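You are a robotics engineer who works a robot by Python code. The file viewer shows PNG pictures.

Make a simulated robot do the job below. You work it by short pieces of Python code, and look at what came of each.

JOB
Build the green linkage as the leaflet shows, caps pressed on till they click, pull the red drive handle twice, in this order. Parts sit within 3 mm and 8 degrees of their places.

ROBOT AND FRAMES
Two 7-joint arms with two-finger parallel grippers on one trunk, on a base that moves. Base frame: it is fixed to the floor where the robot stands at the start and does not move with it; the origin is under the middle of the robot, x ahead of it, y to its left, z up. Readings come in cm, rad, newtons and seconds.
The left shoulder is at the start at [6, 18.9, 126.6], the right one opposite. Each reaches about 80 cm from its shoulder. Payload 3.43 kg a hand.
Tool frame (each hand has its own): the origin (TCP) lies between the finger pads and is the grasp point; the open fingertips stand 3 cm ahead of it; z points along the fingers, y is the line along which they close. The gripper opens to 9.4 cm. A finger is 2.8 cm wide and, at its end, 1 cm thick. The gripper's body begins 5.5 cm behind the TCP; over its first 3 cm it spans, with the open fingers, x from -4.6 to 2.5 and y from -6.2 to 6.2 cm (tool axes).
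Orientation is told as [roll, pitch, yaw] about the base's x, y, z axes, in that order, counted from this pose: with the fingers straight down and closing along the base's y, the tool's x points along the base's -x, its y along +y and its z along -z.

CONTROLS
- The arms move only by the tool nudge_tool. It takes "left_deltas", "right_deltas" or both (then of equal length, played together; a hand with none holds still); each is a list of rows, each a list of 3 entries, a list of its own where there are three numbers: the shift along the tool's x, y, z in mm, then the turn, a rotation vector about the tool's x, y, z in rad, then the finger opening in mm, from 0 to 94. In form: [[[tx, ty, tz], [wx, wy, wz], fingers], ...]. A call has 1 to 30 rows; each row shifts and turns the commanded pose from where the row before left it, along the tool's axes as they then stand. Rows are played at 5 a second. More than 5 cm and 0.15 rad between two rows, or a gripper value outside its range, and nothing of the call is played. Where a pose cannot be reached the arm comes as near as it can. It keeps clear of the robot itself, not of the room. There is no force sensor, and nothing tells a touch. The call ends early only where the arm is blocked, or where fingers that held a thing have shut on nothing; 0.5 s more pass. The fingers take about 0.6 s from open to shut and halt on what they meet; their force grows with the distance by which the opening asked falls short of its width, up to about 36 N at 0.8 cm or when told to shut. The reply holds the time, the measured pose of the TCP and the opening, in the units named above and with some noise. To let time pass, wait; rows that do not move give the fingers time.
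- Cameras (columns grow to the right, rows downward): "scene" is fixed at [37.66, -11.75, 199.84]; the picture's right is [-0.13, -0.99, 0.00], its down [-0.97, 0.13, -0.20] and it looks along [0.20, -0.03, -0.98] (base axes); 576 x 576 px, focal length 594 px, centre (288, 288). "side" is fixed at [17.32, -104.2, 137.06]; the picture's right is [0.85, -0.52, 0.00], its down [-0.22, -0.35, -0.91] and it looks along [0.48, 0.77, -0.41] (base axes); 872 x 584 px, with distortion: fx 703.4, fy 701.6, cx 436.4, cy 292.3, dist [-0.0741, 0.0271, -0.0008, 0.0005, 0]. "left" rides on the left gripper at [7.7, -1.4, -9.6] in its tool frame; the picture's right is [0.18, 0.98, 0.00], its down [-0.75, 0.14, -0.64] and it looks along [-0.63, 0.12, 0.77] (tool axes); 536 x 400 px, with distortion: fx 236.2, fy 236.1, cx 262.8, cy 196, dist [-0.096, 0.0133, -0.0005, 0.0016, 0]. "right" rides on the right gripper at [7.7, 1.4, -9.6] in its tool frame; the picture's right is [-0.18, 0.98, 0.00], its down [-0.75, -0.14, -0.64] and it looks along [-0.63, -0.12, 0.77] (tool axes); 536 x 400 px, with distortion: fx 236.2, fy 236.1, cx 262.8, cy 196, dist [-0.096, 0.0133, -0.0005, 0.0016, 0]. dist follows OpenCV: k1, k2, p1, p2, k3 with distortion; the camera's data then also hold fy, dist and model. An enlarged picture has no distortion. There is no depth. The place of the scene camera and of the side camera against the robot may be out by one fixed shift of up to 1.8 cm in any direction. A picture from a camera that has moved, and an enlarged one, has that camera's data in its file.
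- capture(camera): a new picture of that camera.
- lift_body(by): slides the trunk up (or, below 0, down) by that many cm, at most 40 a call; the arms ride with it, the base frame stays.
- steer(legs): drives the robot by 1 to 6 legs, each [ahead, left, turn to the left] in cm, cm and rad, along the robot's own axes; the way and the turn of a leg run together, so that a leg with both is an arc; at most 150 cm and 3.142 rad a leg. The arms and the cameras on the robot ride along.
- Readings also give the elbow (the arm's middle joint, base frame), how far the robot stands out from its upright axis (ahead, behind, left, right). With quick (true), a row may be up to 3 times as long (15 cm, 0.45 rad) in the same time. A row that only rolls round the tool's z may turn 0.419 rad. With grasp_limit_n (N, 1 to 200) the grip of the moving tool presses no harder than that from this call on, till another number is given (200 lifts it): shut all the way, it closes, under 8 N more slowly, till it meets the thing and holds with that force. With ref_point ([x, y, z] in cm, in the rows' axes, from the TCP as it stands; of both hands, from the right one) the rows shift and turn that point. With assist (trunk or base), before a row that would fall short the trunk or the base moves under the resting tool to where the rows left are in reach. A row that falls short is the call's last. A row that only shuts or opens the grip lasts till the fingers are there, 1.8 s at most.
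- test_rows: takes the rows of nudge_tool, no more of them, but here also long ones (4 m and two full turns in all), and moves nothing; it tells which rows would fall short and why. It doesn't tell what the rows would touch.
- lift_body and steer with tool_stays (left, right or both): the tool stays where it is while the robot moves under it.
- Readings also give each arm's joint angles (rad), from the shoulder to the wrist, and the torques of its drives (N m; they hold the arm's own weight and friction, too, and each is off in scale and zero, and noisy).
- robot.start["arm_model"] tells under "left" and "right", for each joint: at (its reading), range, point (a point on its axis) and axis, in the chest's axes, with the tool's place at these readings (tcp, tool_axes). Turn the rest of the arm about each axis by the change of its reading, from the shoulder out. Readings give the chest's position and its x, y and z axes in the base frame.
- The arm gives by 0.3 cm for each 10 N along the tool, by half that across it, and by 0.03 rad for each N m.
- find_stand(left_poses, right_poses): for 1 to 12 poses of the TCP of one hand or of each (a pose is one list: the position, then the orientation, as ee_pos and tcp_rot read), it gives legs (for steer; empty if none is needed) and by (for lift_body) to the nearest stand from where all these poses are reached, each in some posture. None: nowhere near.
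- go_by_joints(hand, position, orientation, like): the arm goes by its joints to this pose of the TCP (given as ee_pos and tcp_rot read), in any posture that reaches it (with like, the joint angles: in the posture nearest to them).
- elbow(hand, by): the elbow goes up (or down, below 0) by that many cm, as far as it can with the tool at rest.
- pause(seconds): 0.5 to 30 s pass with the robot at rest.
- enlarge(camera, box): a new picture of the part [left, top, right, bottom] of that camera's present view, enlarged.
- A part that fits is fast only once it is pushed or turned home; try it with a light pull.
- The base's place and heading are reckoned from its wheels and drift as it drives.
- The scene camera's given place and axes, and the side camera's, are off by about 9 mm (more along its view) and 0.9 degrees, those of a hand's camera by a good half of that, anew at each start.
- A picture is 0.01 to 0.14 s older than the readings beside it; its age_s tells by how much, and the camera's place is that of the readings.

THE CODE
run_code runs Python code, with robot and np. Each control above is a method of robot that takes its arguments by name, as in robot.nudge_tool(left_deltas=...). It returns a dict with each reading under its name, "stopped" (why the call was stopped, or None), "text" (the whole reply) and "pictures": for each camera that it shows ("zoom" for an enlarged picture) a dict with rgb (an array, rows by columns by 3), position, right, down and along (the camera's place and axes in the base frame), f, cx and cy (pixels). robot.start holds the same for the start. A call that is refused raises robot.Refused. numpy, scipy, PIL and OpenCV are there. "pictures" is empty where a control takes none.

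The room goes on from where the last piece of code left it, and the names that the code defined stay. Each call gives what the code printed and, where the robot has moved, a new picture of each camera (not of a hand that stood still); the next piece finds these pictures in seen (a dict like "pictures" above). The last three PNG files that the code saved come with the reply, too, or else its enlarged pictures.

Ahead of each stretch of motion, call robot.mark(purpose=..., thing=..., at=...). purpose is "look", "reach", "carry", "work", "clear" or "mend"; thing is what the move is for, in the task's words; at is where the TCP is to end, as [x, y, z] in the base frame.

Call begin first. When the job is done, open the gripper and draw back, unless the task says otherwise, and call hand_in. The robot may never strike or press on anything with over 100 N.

Request:
begin()

```text
The code runs in /workdir/runs/start0.
time_s: 0.0
left_ee_pos: [40.84, 6.32, 116.76]
left_tcp_rot: [0.001, 0.002, -0.001]
left_gripper_width: 9.41
left_joint angles: [-0.346, 0.367, 0.07, 1.932, 0.0, 0.771, 0.346]
left_joint torques: [-0.04, -8.14, -6.87, -3.99, 0.02, 0.07, 0.0]
left_elbow: [20.82, 13.5, 154.48]
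right_ee_pos: [33.81, -23.82, 106.87]
right_tcp_rot: [0.001, 0.002, 0.0]
right_gripper_width: 9.38
right_joint angles: [0.176, 0.258, 0.417, 2.162, 0.0, 0.304, -0.178]
right_joint torques: [0.06, -9.08, -6.03, -1.92, -0.06, -0.14, -0.1]
right_elbow: [22.52, -21.57, 152.33]
trunk travel left (down, up): [-83.8, 15.2]
robot x, y, heading: [-0.01, 0.09, 0.001]
stands out: [46.1, 23.0, 27.2, 30.1]
chest position: [0.19, -0.0, 126.53]
chest axes: [[1.0, 0.0, -0.0013], [0.0, 1.0, 0.0005], [0.0013, -0.0005, 1.0]]
at 0 s; pictures: scene, right, left, side
```

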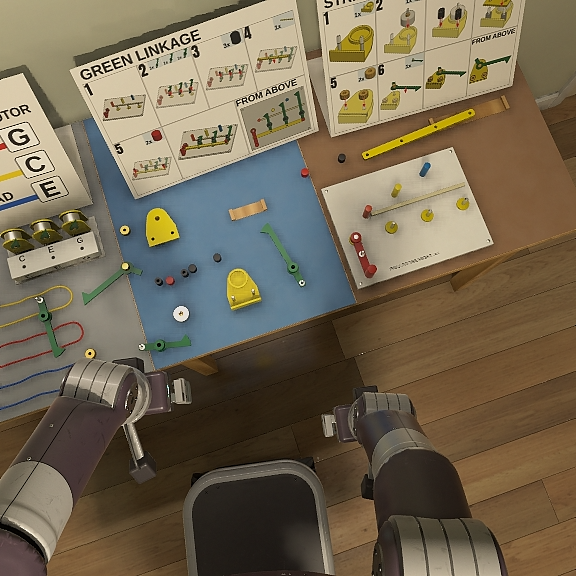

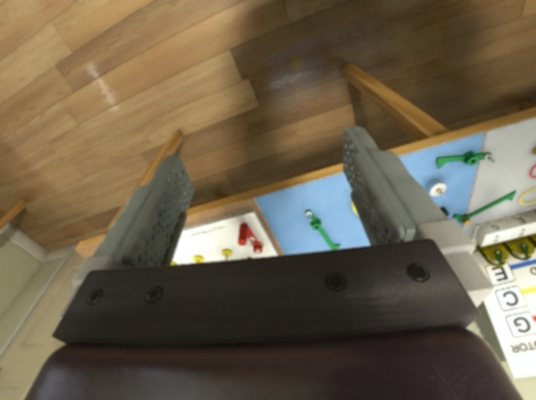

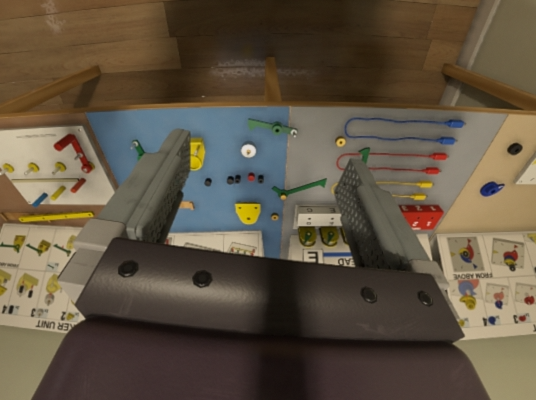

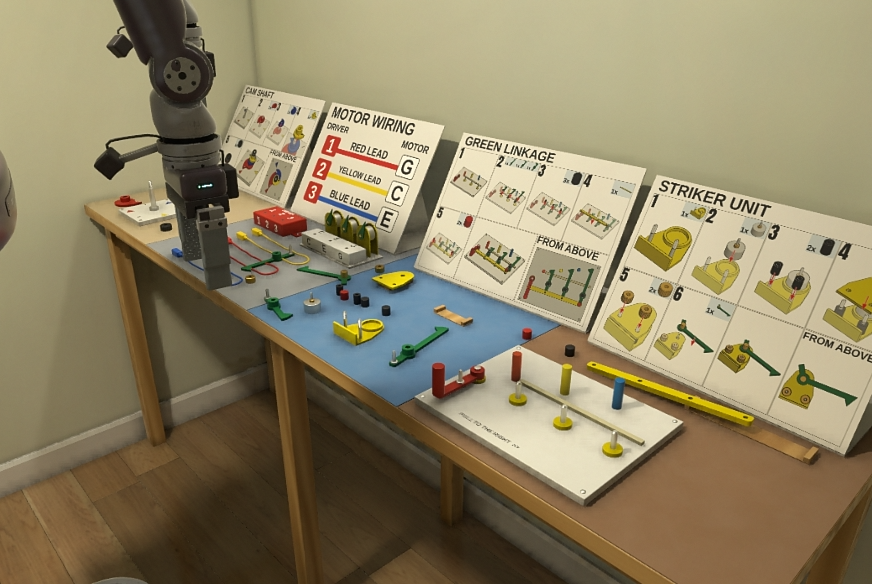

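```python
from PIL import Image
def save(p,name):
    Image.fromarray(p['rgb']).save(name)
def zoom(cam,box,name):
    r=robot.enlarge(camera=cam,box=box)
    p=r['pictures']['zoom']; save(p,name); return p
print(robot.start.keys())
z1=zoom('scene',[70,0,330,200],'z1.png')
z2=zoom('side',[410,125,650,335],'z2.png')
print({k:(v if k!='rgb' else v.shape) for k,v in z1.items()})
print(robot.start['arm_model'])
for c,p in robot.start['pictures'].items(): print(c,{k:(v if k!='rgb' else v.shape) for k,v in p.items()})
```

```text
dict_keys(['stopped', 'text', 'time_s', 'left_ee_pos', 'left_tcp_rot', 'left_gripper_width', 'left_joint angles', 'left_joint torques', 'left_elbow', 'right_ee_pos', 'right_tcp_rot', 'right_gripper_width', 'right_joint angles', 'right_joint torques', 'right_elbow', 'trunk travel left (down, up)', 'robot x, y, heading', 'stands out', 'chest position', 'chest axes', 'pictures', 'arm_model'])
{'position': array([ 37.66, -11.75, 199.84]), 'right': array([-0.1349, -0.9909,  0.    ]), 'down': array([-0.9707,  0.1321, -0.2009]), 'along': array([ 0.1991, -0.0271, -0.9796]), 'f': 1316.2, 'cx': 483.0, 'cy': 638.0, 'age_s': 0.105, 'rgb': (576, 576, 3)}
{'left': {'at': [-0.3447, 0.36687, 0.07051, 1.93225, -0.00017, 0.77144, 0.34488], 'range': [[-2.25147, 2.25147], [-0.31416, 2.70526], [-0.45379, 1.65806], [0.03491, 2.56563], [-2.86234, 2.86234], [-2.00713, 0.95993], [-3.00197, 3.00197]], 'point': [[5.84, 18.94, -9.96], [5.83, 18.95, 0.04], [11.17, 17.03, 14.87], [20.44, 13.7, 27.79], [28.47, 10.82, 24.02], [40.56, 6.48, 10.86], [40.57, 6.47, 3.86]], 'axis': [[-0.0013, 0.0005, 1.0], [0.338, 0.9412, 0.0], [0.338, 0.9412, 0.0], [0.338, 0.9412, 0.0], [-0.6573, 0.2361, 0.7157], [0.3381, 0.9411, 0.0002], [-0.0017, 0.0004, 1.0]], 'slides': [False, False, False, False,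 False, False, False], 'tcp': [40.59, 6.47, -9.64], 'tool_axes': [[-1.0, 0.0, -0.0017], [0.0, 1.0, -0.0004], [0.0017, -0.0004, -1.0]]}, 'right': {'at': [0.17715, 0.25848, 0.41713, 2.16264, 0.0, 0.30281, -0.17733], 'range': [[-2.25147, 2.25147], [-0.31416, 2.70526], [-0.45379, 1.65806], [0.03491, 2.56563], [-2.86234, 2.86234], [-2.00713, 0.95993], [-3.00197, 3.00197]], 'point': [[5.84, -18.82, -9.94], [5.83, -18.82, 0.06], [9.81, -19.53, 15.41], [22.23, -21.75, 25.65], [28.04, -22.79, 18.43], [33.47, -23.77, 0.89], [33.48, -23.77, -6.11]], 'axis': [[0.0013, -0.0005, -1.0], [0.1762, 0.9843, -0.0003], [0.1762, 0.9843, -0.0003], [0.1762, 0.9843, -0.0003], [0.2952, -0.0531, -0.954], [0.1763, 0.9843, -0.0002], [0.0017, -0.0005, -1.0]], 'slides': [False, False, False, False, False, False, False], 'tcp': [33.51, -23.78, -19.61], 'tool_axes': [[-1.0, -0.0001, -0.0017], [-0.0001, 1.0, -0.0005], [0.0017, -0.0005, -1.0]]}}
scene {'position': array([ 37.66, -11.75, 199.84]), 'right': array([-0.1349, -0.9909,  0.    ]), 'down': array([-0.9707,  0.1321, -0.2009]), 'along': array([ 0.1991, -0.0271, -0.9796]), 'f': 594.1, 'cx': 288.0, 'cy': 288.0, 'age_s': 0.105, 'rgb': (576, 576, 3)}
right {'position': array([ 26.26, -22.45, 116.42]), 'right': array([1.839e-01, 9.829e-01, 3.000e-04]), 'down': array([ 0.7546, -0.1413,  0.6409]), 'along': array([ 0.63  , -0.1177, -0.7677]), 'f': 236.2, 'cx': 262.8, 'cy': 196.0, 'fy': 236.1, 'dist': array([-0.096 ,  0.0133, -0.0005,  0.0016,  0.    ]), 'model': 'radial', 'age_s': 0.032, 'rgb': (400, 536, 3)}
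left {'position': array([ 33.23,   4.88, 126.39]), 'right': array([-1.841e-01,  9.829e-01,  2.000e-04]), 'down': array([0.7542, 0.1411, 0.6412]), 'along': array([ 0.6303,  0.1182, -0.7674]), 'f': 236.2, 'cx': 262.8, 'cy': 196.0, 'fy': 236.1, 'dist': array([-0.096 ,  0.0133, -0.0005,  0.0016,  0.    ]), 'model': 'radial', 'age_s': 0.042, 'rgb': (400, 536, 3)}
side {'position': array([  17.32, -104.2 ,  137.06]), 'right': array([ 0.8513, -0.5247,  0.    ]), 'down': array([-0.2175, -0.3529, -0.91  ]), 'along': array([ 0.4775,  0.7747, -0.4145]), 'f': 703.4, 'cx': 436.4, 'cy': 292.3, 'fy': 701.6, 'dist': array([-0.0741,  0.0271, -0.0008,  0.0005,  0.    ]), 'model': 'radial', 'age_s': 0.098, 'rgb': (584, 872, 3)}
at 0 s; pictures: z1.png, z2.png
```

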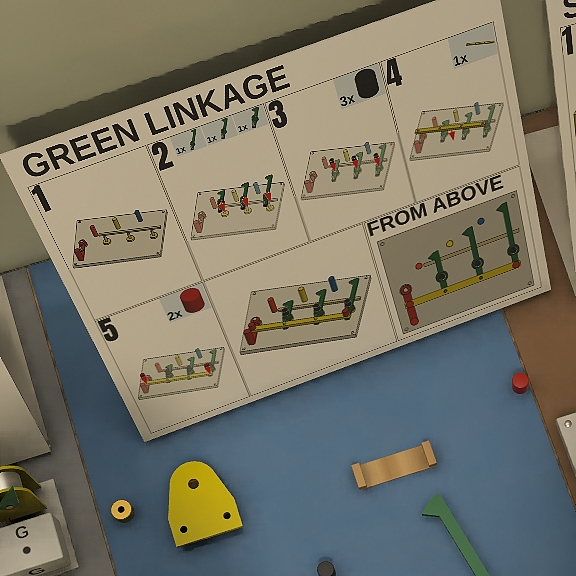

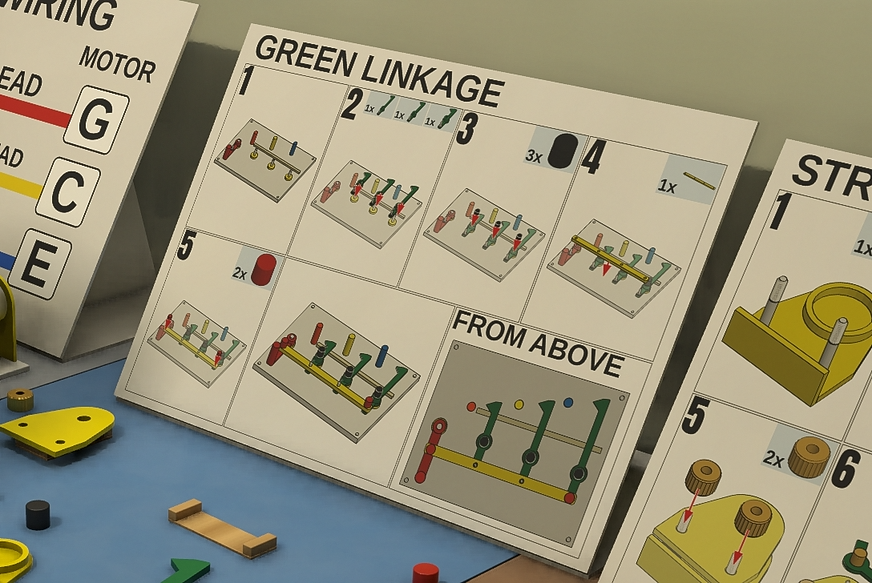

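```python
z1=zoom('side',[510,235,610,320],'z1.png')
z2=zoom('side',[470,150,590,230],'z2.png')
z3=zoom('side',[420,205,535,290],'z3.png')
```

```text
at 0 s; pictures: z1.png, z2.png, z3.png
```

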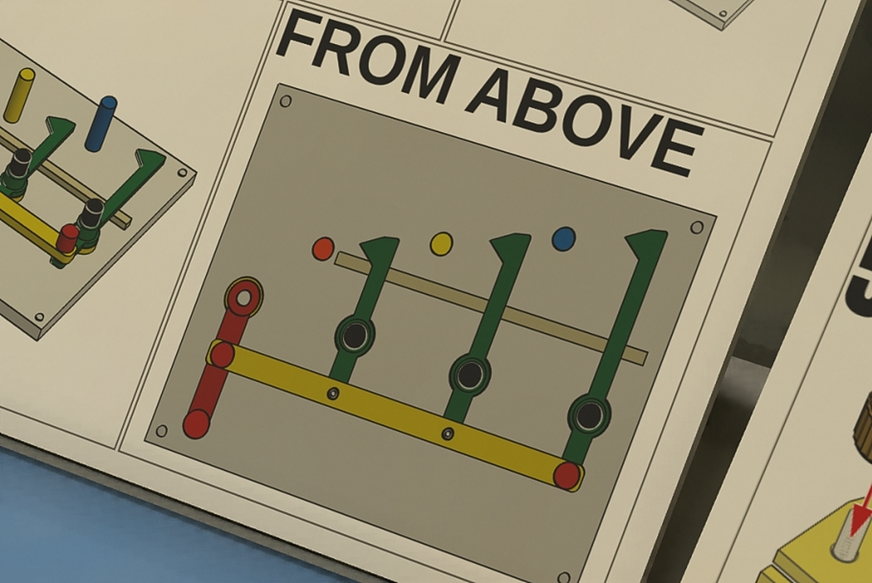

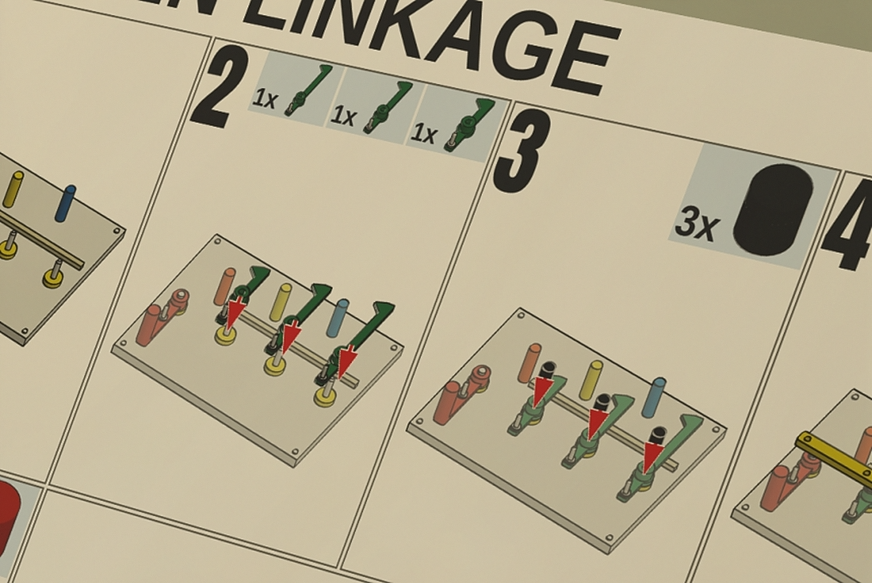

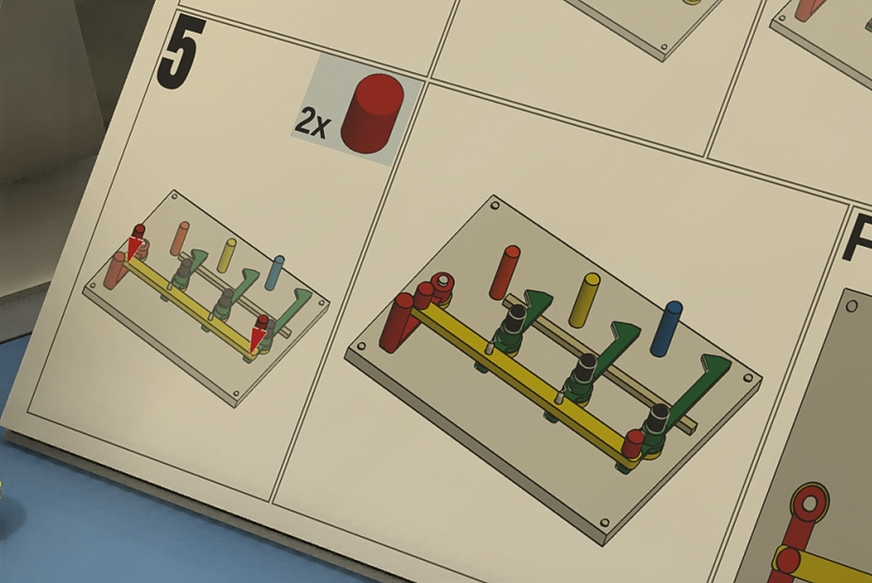

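```python
z1=zoom('scene',[230,75,320,165],'z1.png')
z2=zoom('scene',[130,35,215,120],'z2.png')
z3=zoom('side',[560,170,640,245],'z3.png')
```

```text
at 0 s; pictures: z1.png, z2.png, z3.png
```

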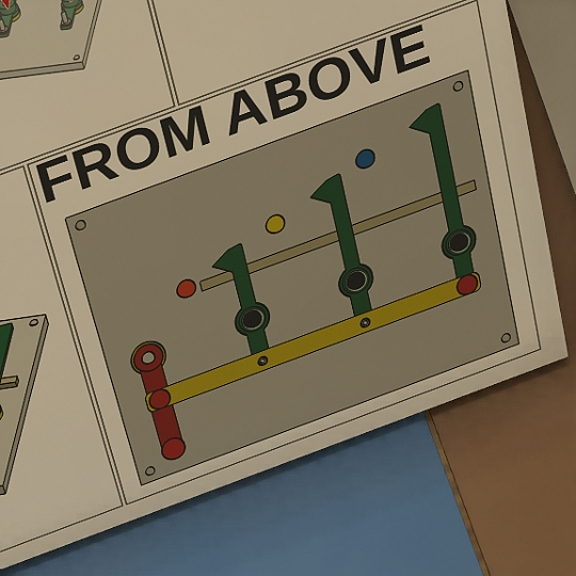

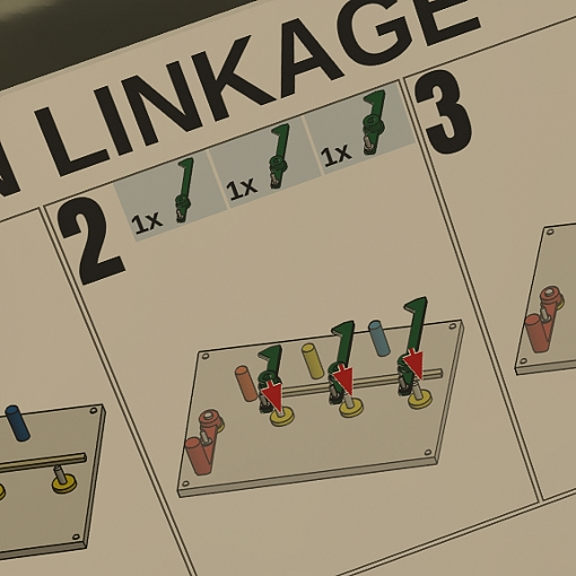

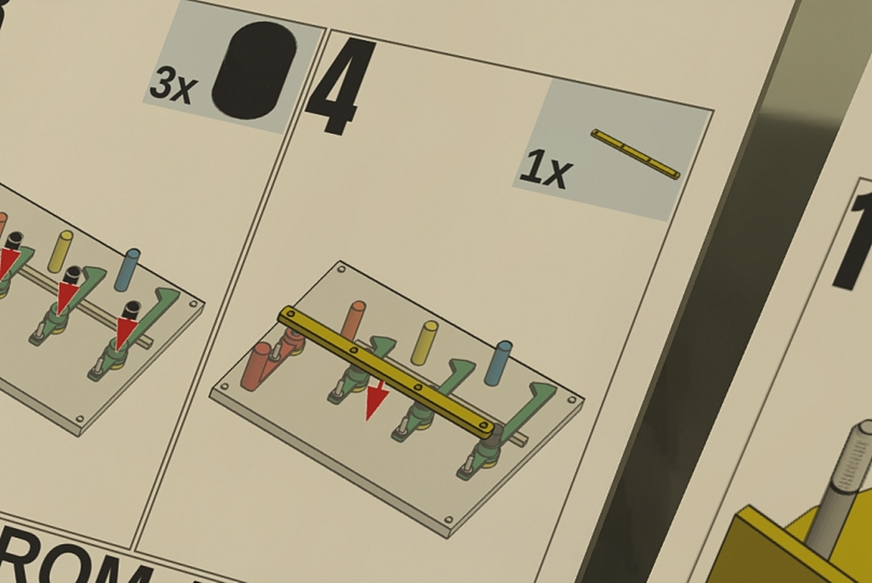

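```python
z1=zoom('scene',[310,90,520,300],'z1.png')
z2=zoom('scene',[60,190,240,370],'z2.png')
z3=zoom('scene',[200,150,360,310],'z3.png')
```

```text
at 0 s; pictures: z1.png, z2.png, z3.png
```

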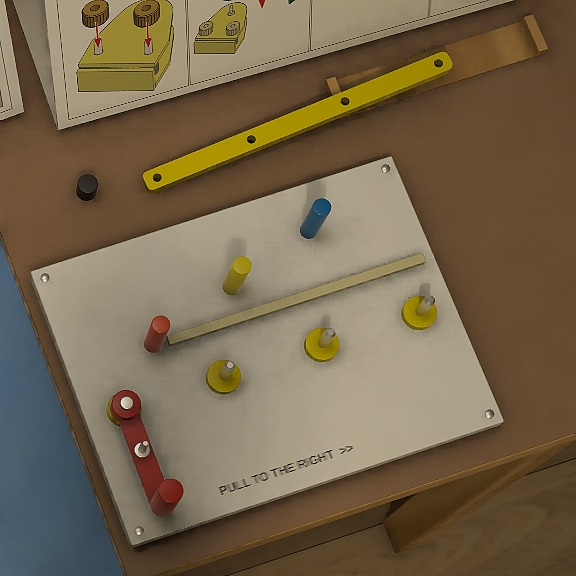

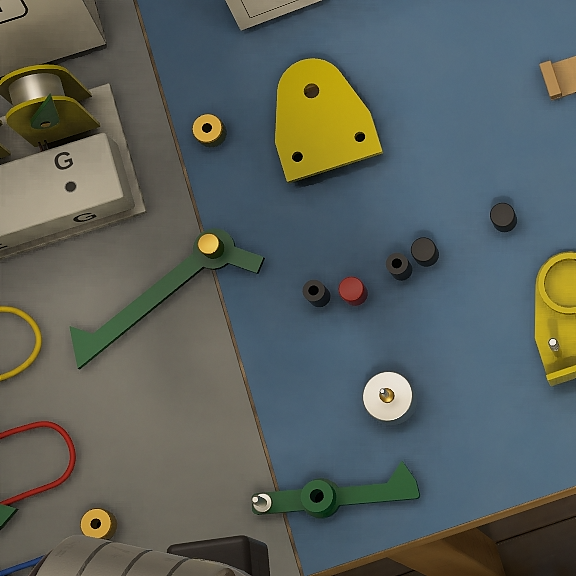

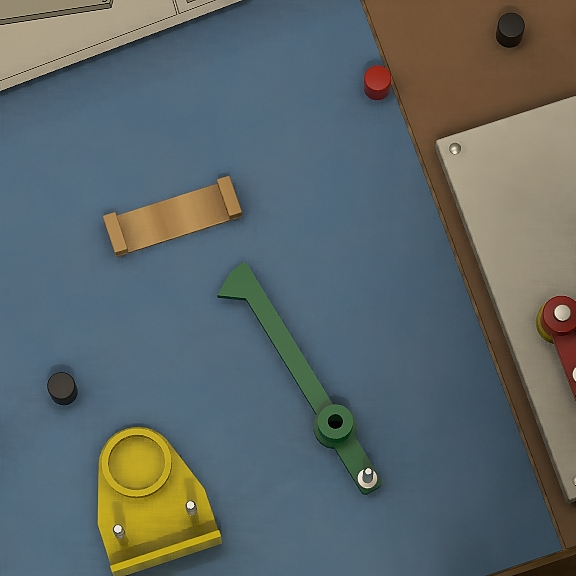

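```python
z1=zoom('scene',[0,270,110,380],'z1.png')
z2=zoom('side',[210,230,360,330],'z2.png')
z3=zoom('side',[310,260,470,375],'z3.png')
```

```text
at 0 s; pictures: z1.png, z2.png, z3.png
```

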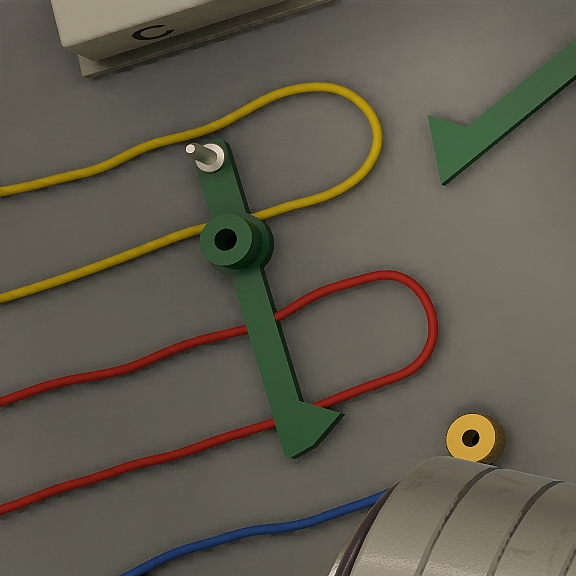

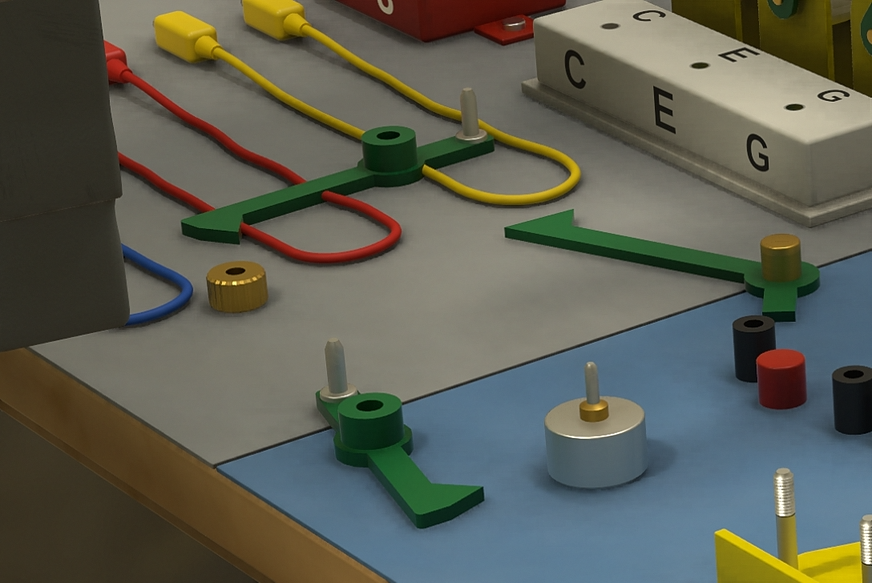

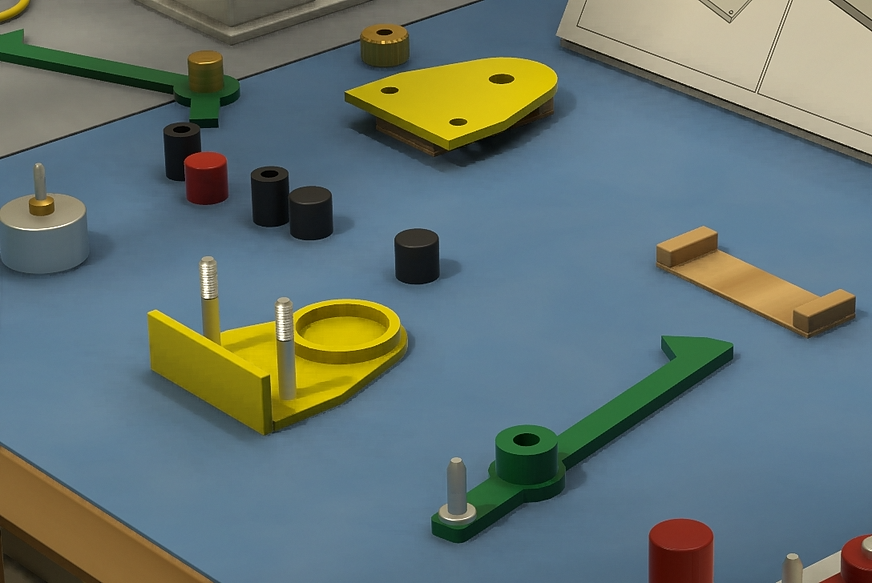

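```python
z1=zoom('side',[410,320,560,420],'z1.png')
z2=zoom('side',[530,350,690,470],'z2.png')
z3=zoom('side',[560,330,830,480],'z3.png')
```

```text
at 0 s; pictures: z1.png, z2.png, z3.png
```

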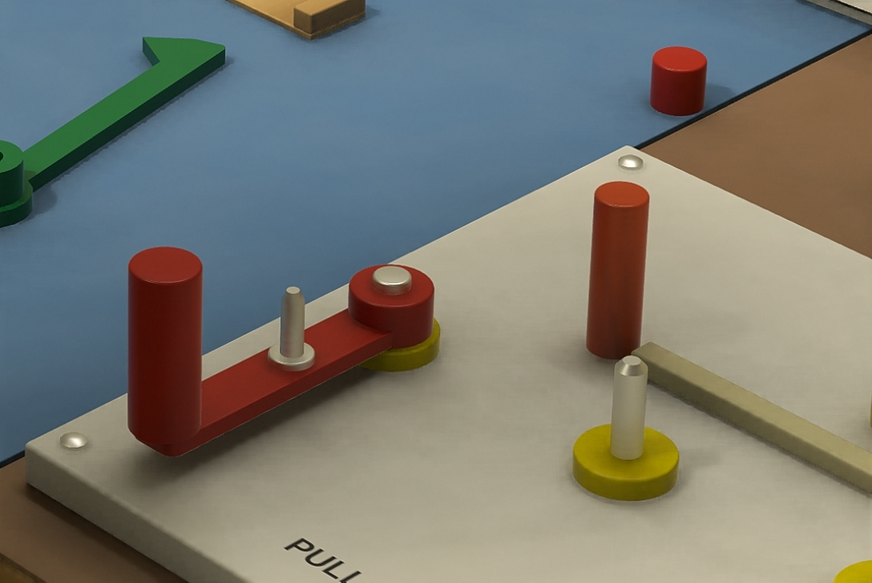

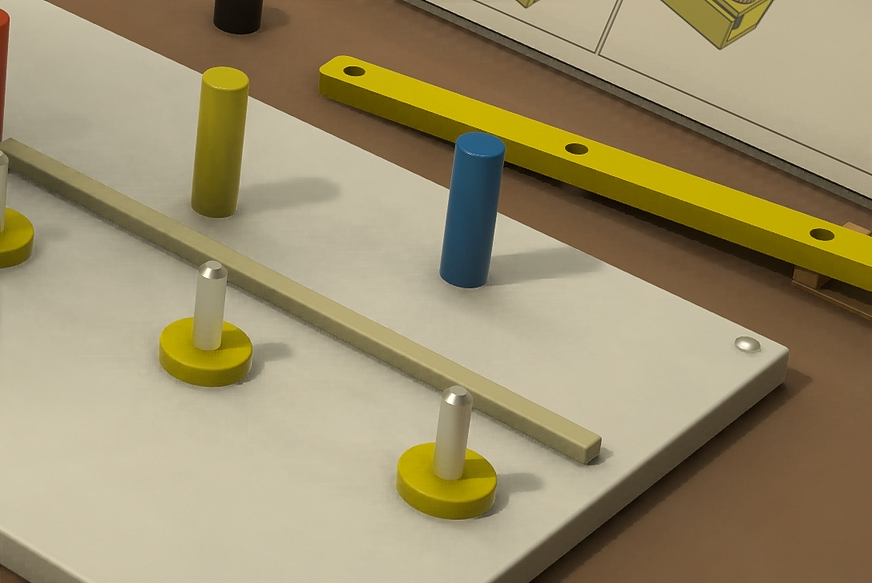

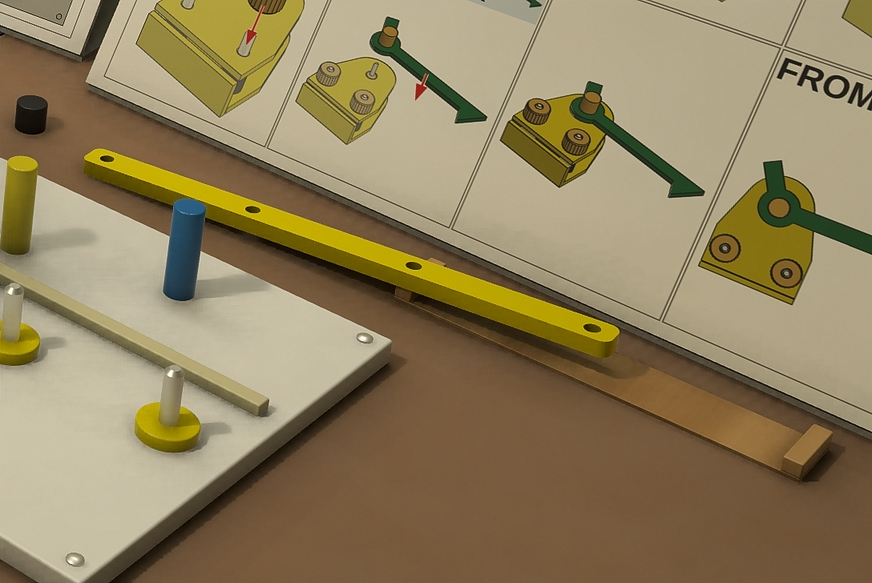

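```python
import cv2, pickle, copy
from scipy.spatial.transform import Rotation as Rot
from scipy.optimize import least_squares
np.set_printoptions(precision=3,suppress=True,linewidth=160)
P={}
SZ={'scene':(576,576),'side':(872,584),'left':(536,400),'right':(536,400)}
def zc(cam,u,v,key,k=6,out=None):
    W,H=SZ[cam]; w,h=W/k,H/k
    l=min(max(u-w/2,0),W-w); t=min(max(v-h/2,0),H-h)
    r=robot.enlarge(camera=cam,box=[int(round(l)),int(round(t)),int(round(l+w)),int(round(t+h))])
    p=dict(r['pictures']['zoom']); p['cam']=cam; p['read']={a:b for a,b in r.items() if a not in('pictures','text')}
    P[key]=p
    if out: save(p,out)
    return p
p=zc('scene',375,240,'s_b1',out='z1.png')
p=zc('scene',435,195,'s_b2',out='z2.png')
p=zc('side',205,235,'d_lh',k=4,out='z3.png')
print(p['read'])
print({k:(v if k!='rgb' else v.shape) for k,v in p.items()})
```

```text
{'stopped': None, '3.89 times; it has an f, cx and cy of its own': ''}
{'position': array([  17.32, -104.2 ,  137.06]), 'right': array([ 0.851, -0.525,  0.   ]), 'down': array([-0.217, -0.353, -0.91 ]), 'along': array([ 0.477,  0.775, -0.414]), 'f': 2734.0, 'cx': 1348.7, 'cy': 518.8, 'age_s': 0.098, 'rgb': (583, 872, 3), 'cam': 'side', 'read': {'stopped': None, '3.89 times; it has an f, cx and cy of its own': ''}}
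at 0 s; pictures: z1.png, z2.png, z3.png
```

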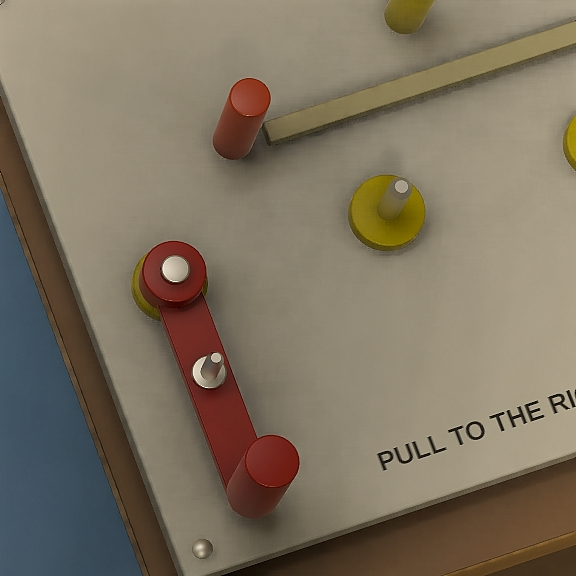

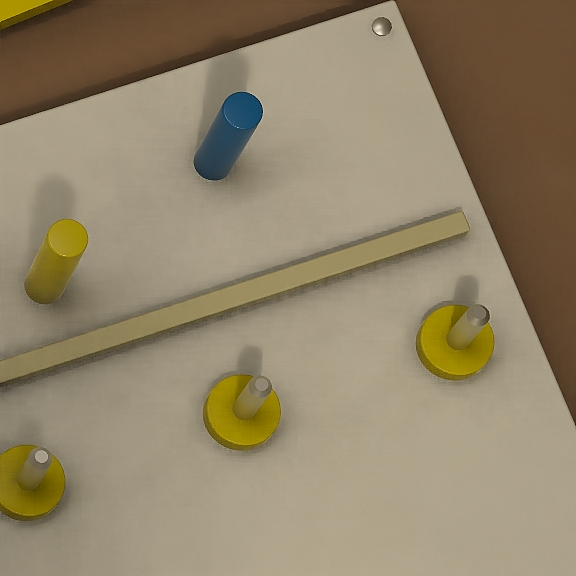

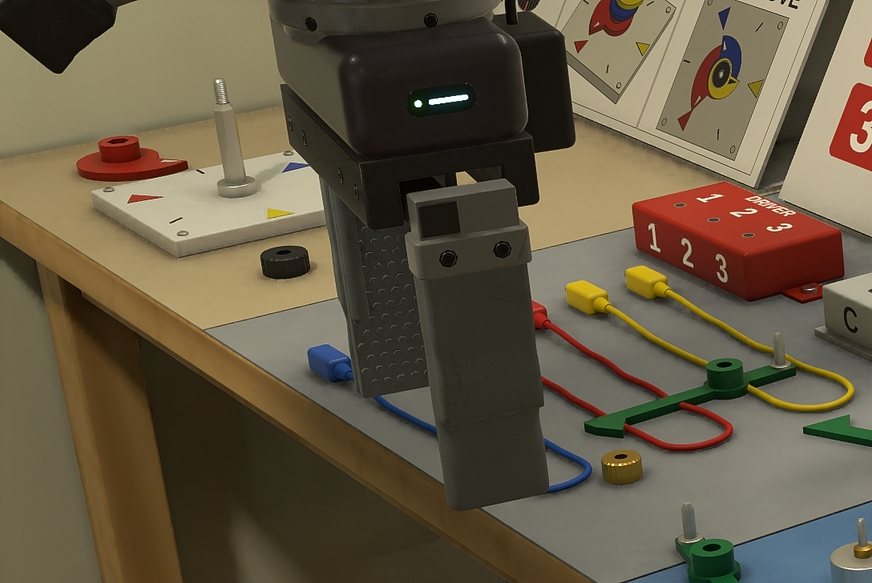

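```python
p=zc('side',485,372,'d_b1',out='z1.png')
p=zc('side',615,410,'d_b2',out='z2.png')
p=zc('side',385,325,'d_p1',out='z3.png')
```

```text
at 0 s; pictures: z1.png, z2.png, z3.png
```

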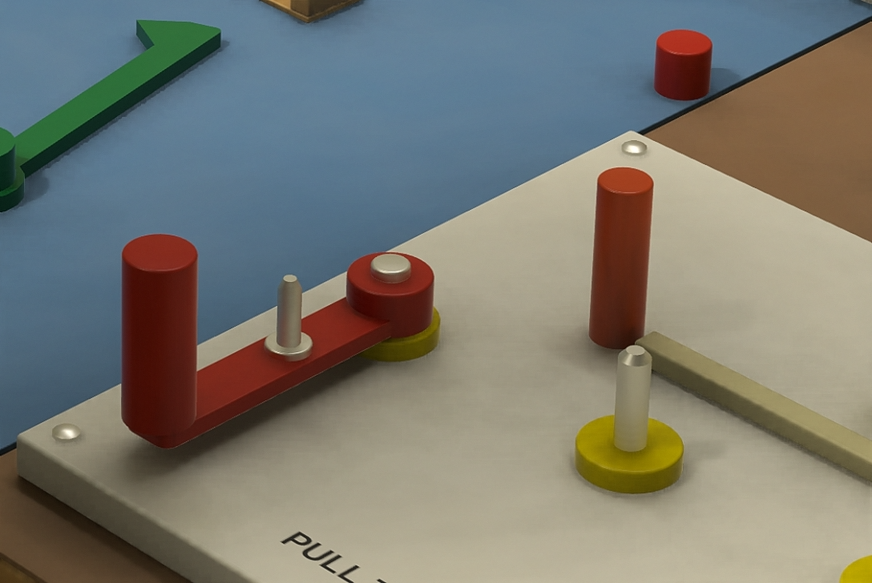

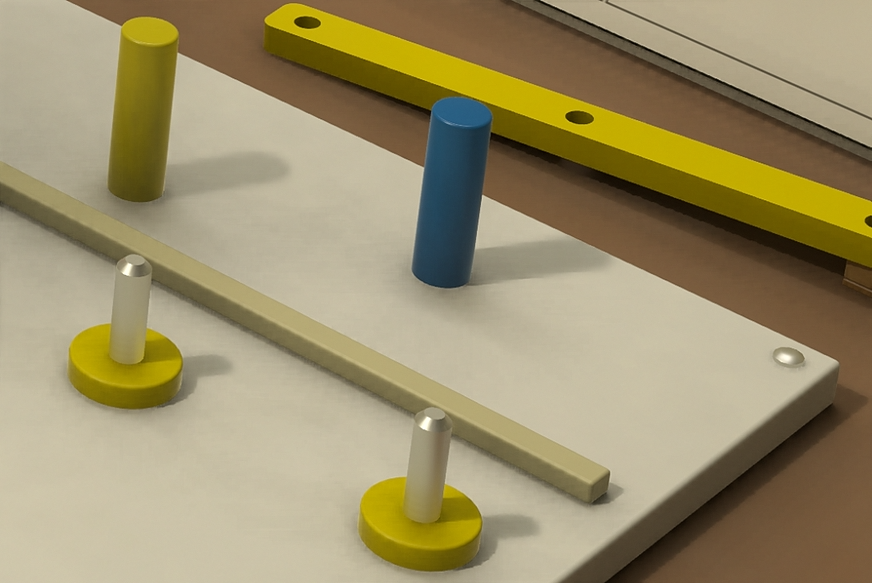

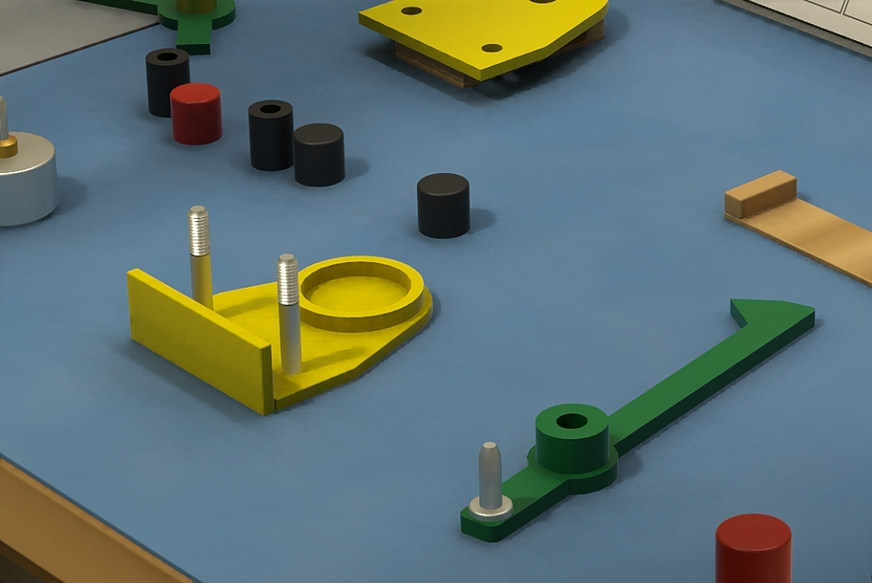

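```python
p=zc('scene',262,265,'s_p1',out='z1.png')
p=zc('scene',165,305,'s_p2',out='z2.png')
p=zc('scene',48,325,'s_p3',out='z3.png')
```

```text
at 0 s; pictures: z1.png, z2.png, z3.png
```

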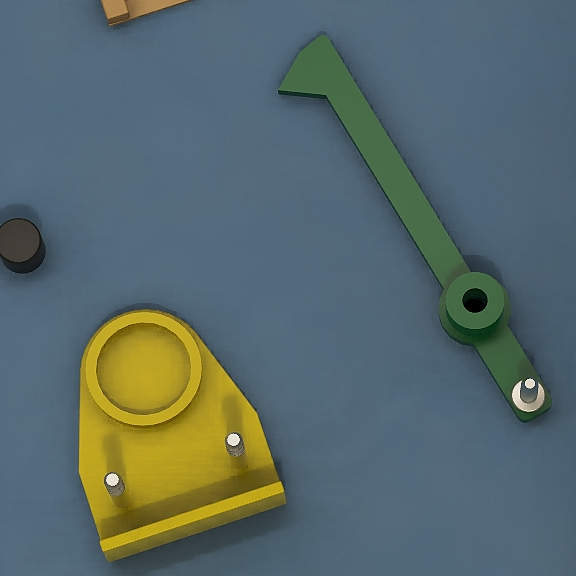

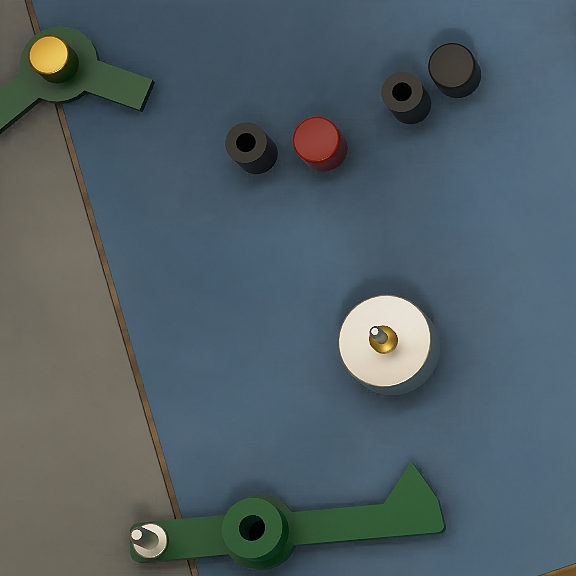

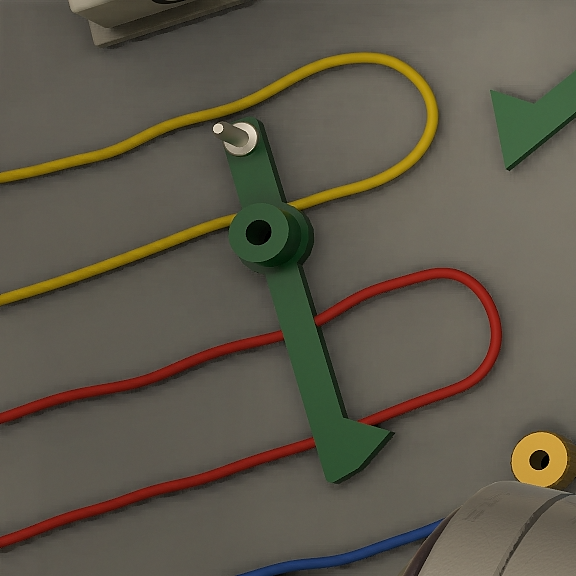

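```python
p=zc('side',300,280,'d_p2',out='z1.png')
p=zc('left',255,160,'l_p1',k=3.5,out='z2.png')
p=zc('left',55,170,'l_b1',k=4,out='z3.png')
```

```text
at 0 s; pictures: z1.png, z2.png, z3.png
```

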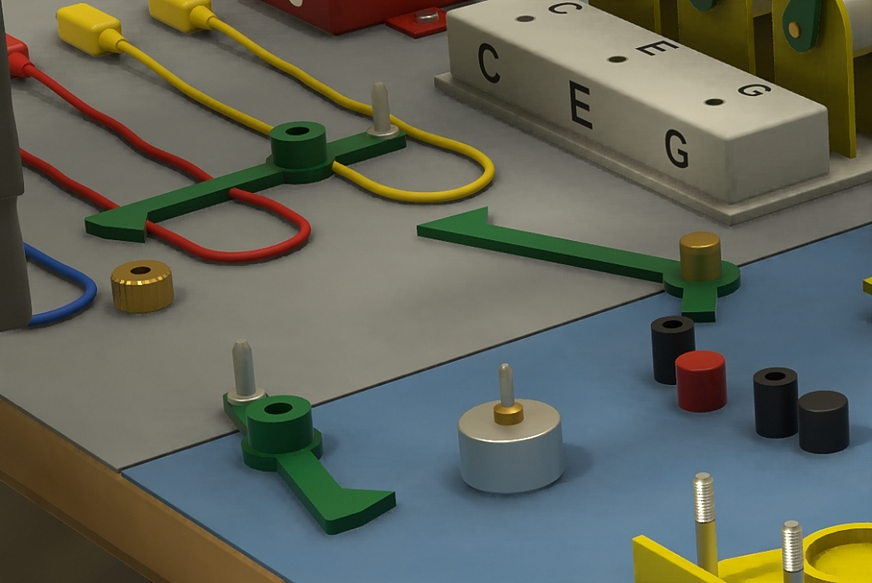

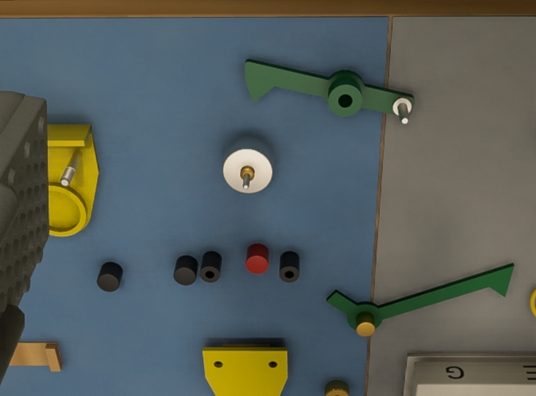

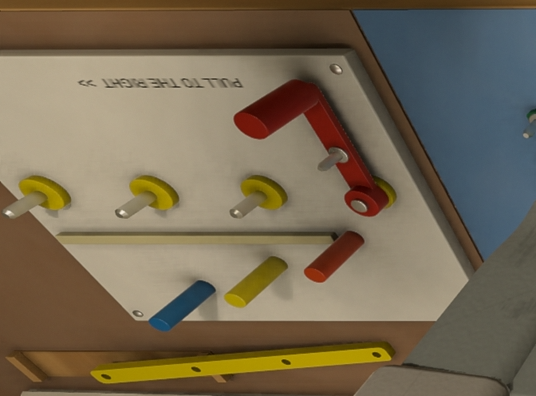

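```python
p=zc('right',225,238,'r_b1',k=5,out='z1.png')
p=zc('right',322,228,'r_p1',k=6,out='z2.png')
p=zc('right',465,185,'r_p2',k=4.5,out='z3.png')
```

```text
at 0 s; pictures: z1.png, z2.png, z3.png
```

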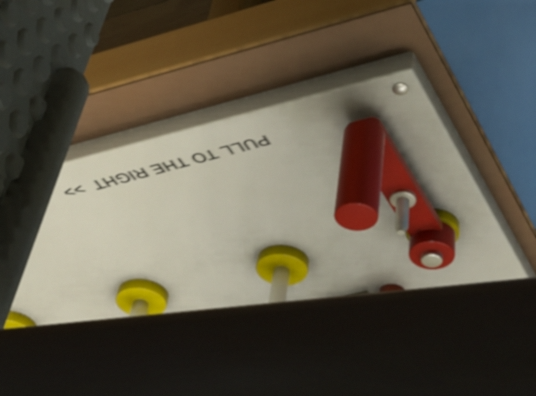

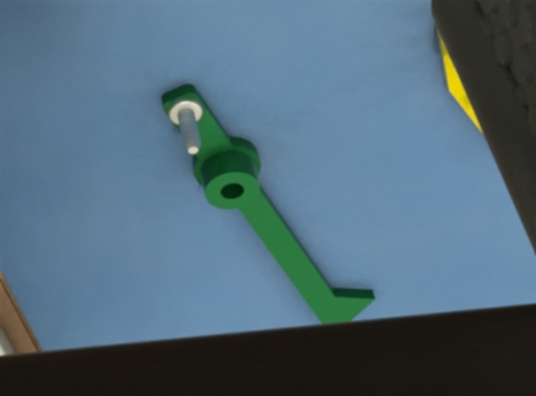

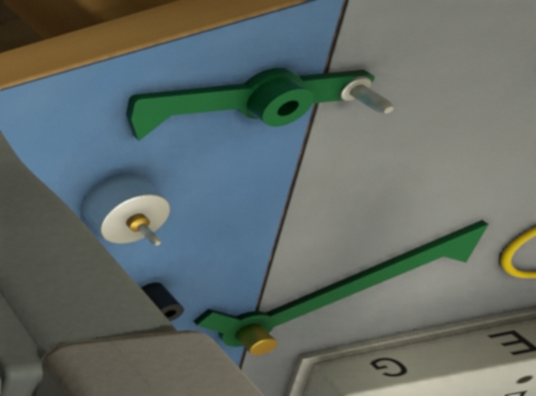

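```python
p=zc('scene',345,165,'s_c1',out='z1.png')
p=zc('scene',435,130,'s_bar',out='z2.png')
p=zc('side',700,400,'d_bar',out='z3.png')
```

```text
at 0 s; pictures: z1.png, z2.png, z3.png
```

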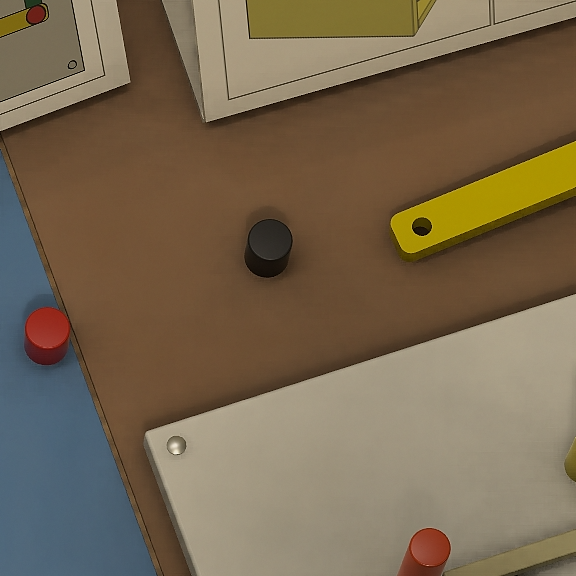

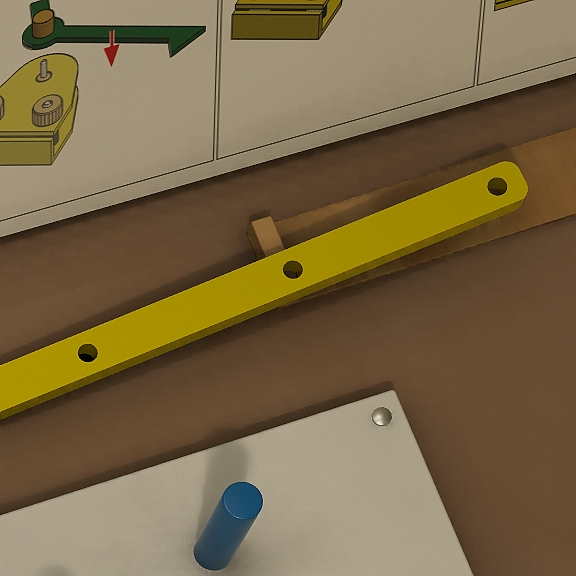

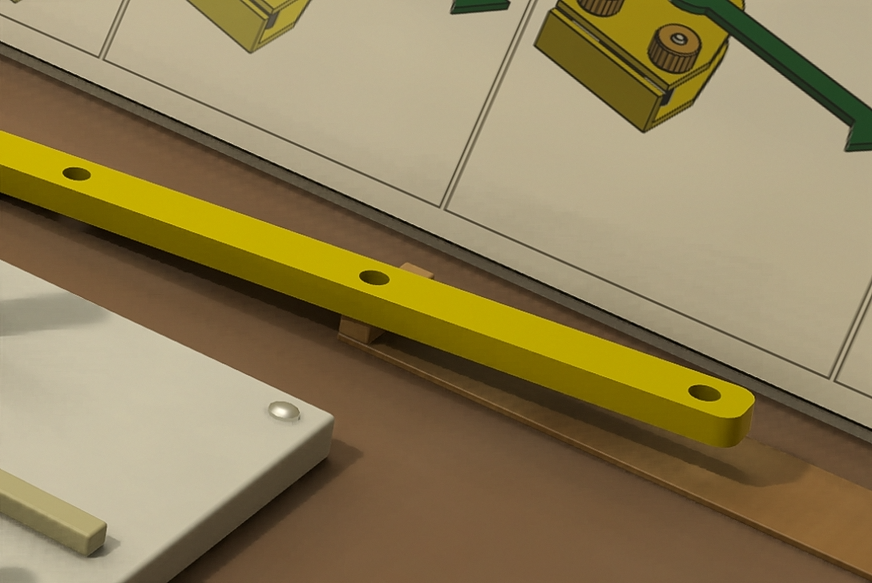

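```python
p=zc('side',205,245,'d_lh',out='z1.png')
p=zc('scene',165,390,'s_lh',out='z2.png')
p=zc('scene',350,420,'s_rh',out='z3.png')
```

```text
at 0 s; pictures: z1.png, z2.png, z3.png
```

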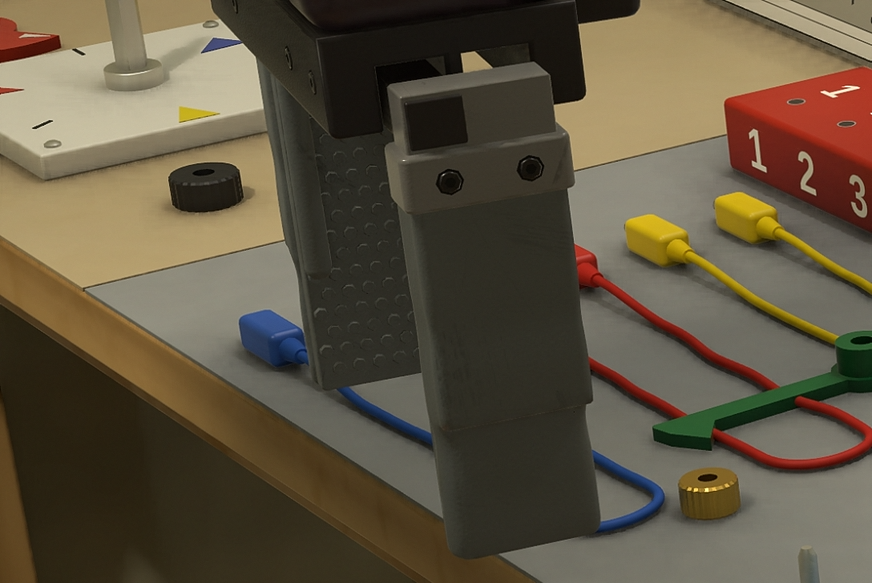

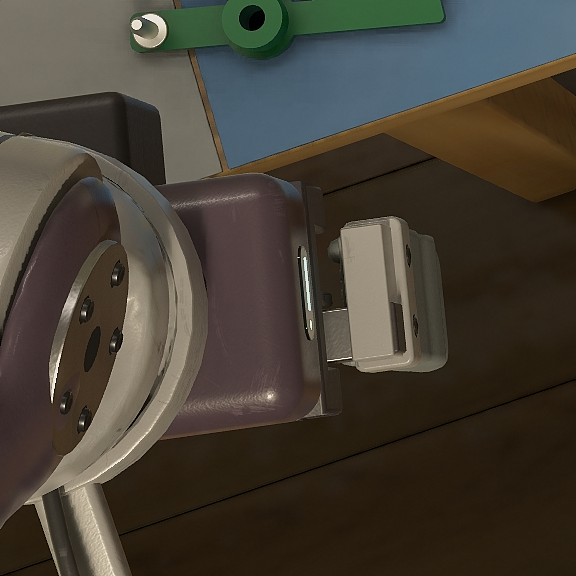

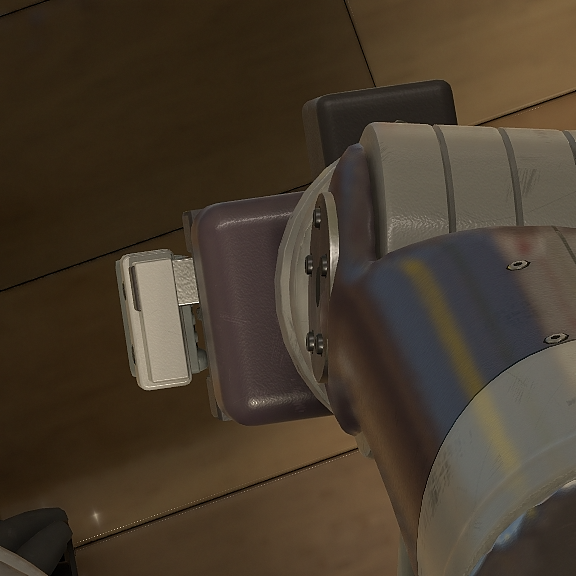

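```python
p=zc('side',565,355,'d_c1',out='z1.png')
p=zc('left',270,190,'l_f',k=2,out='z2.png')
p=zc('right',270,190,'r_f',k=2,out='z3.png')
```

```text
at 0 s; pictures: z1.png, z2.png, z3.png
```

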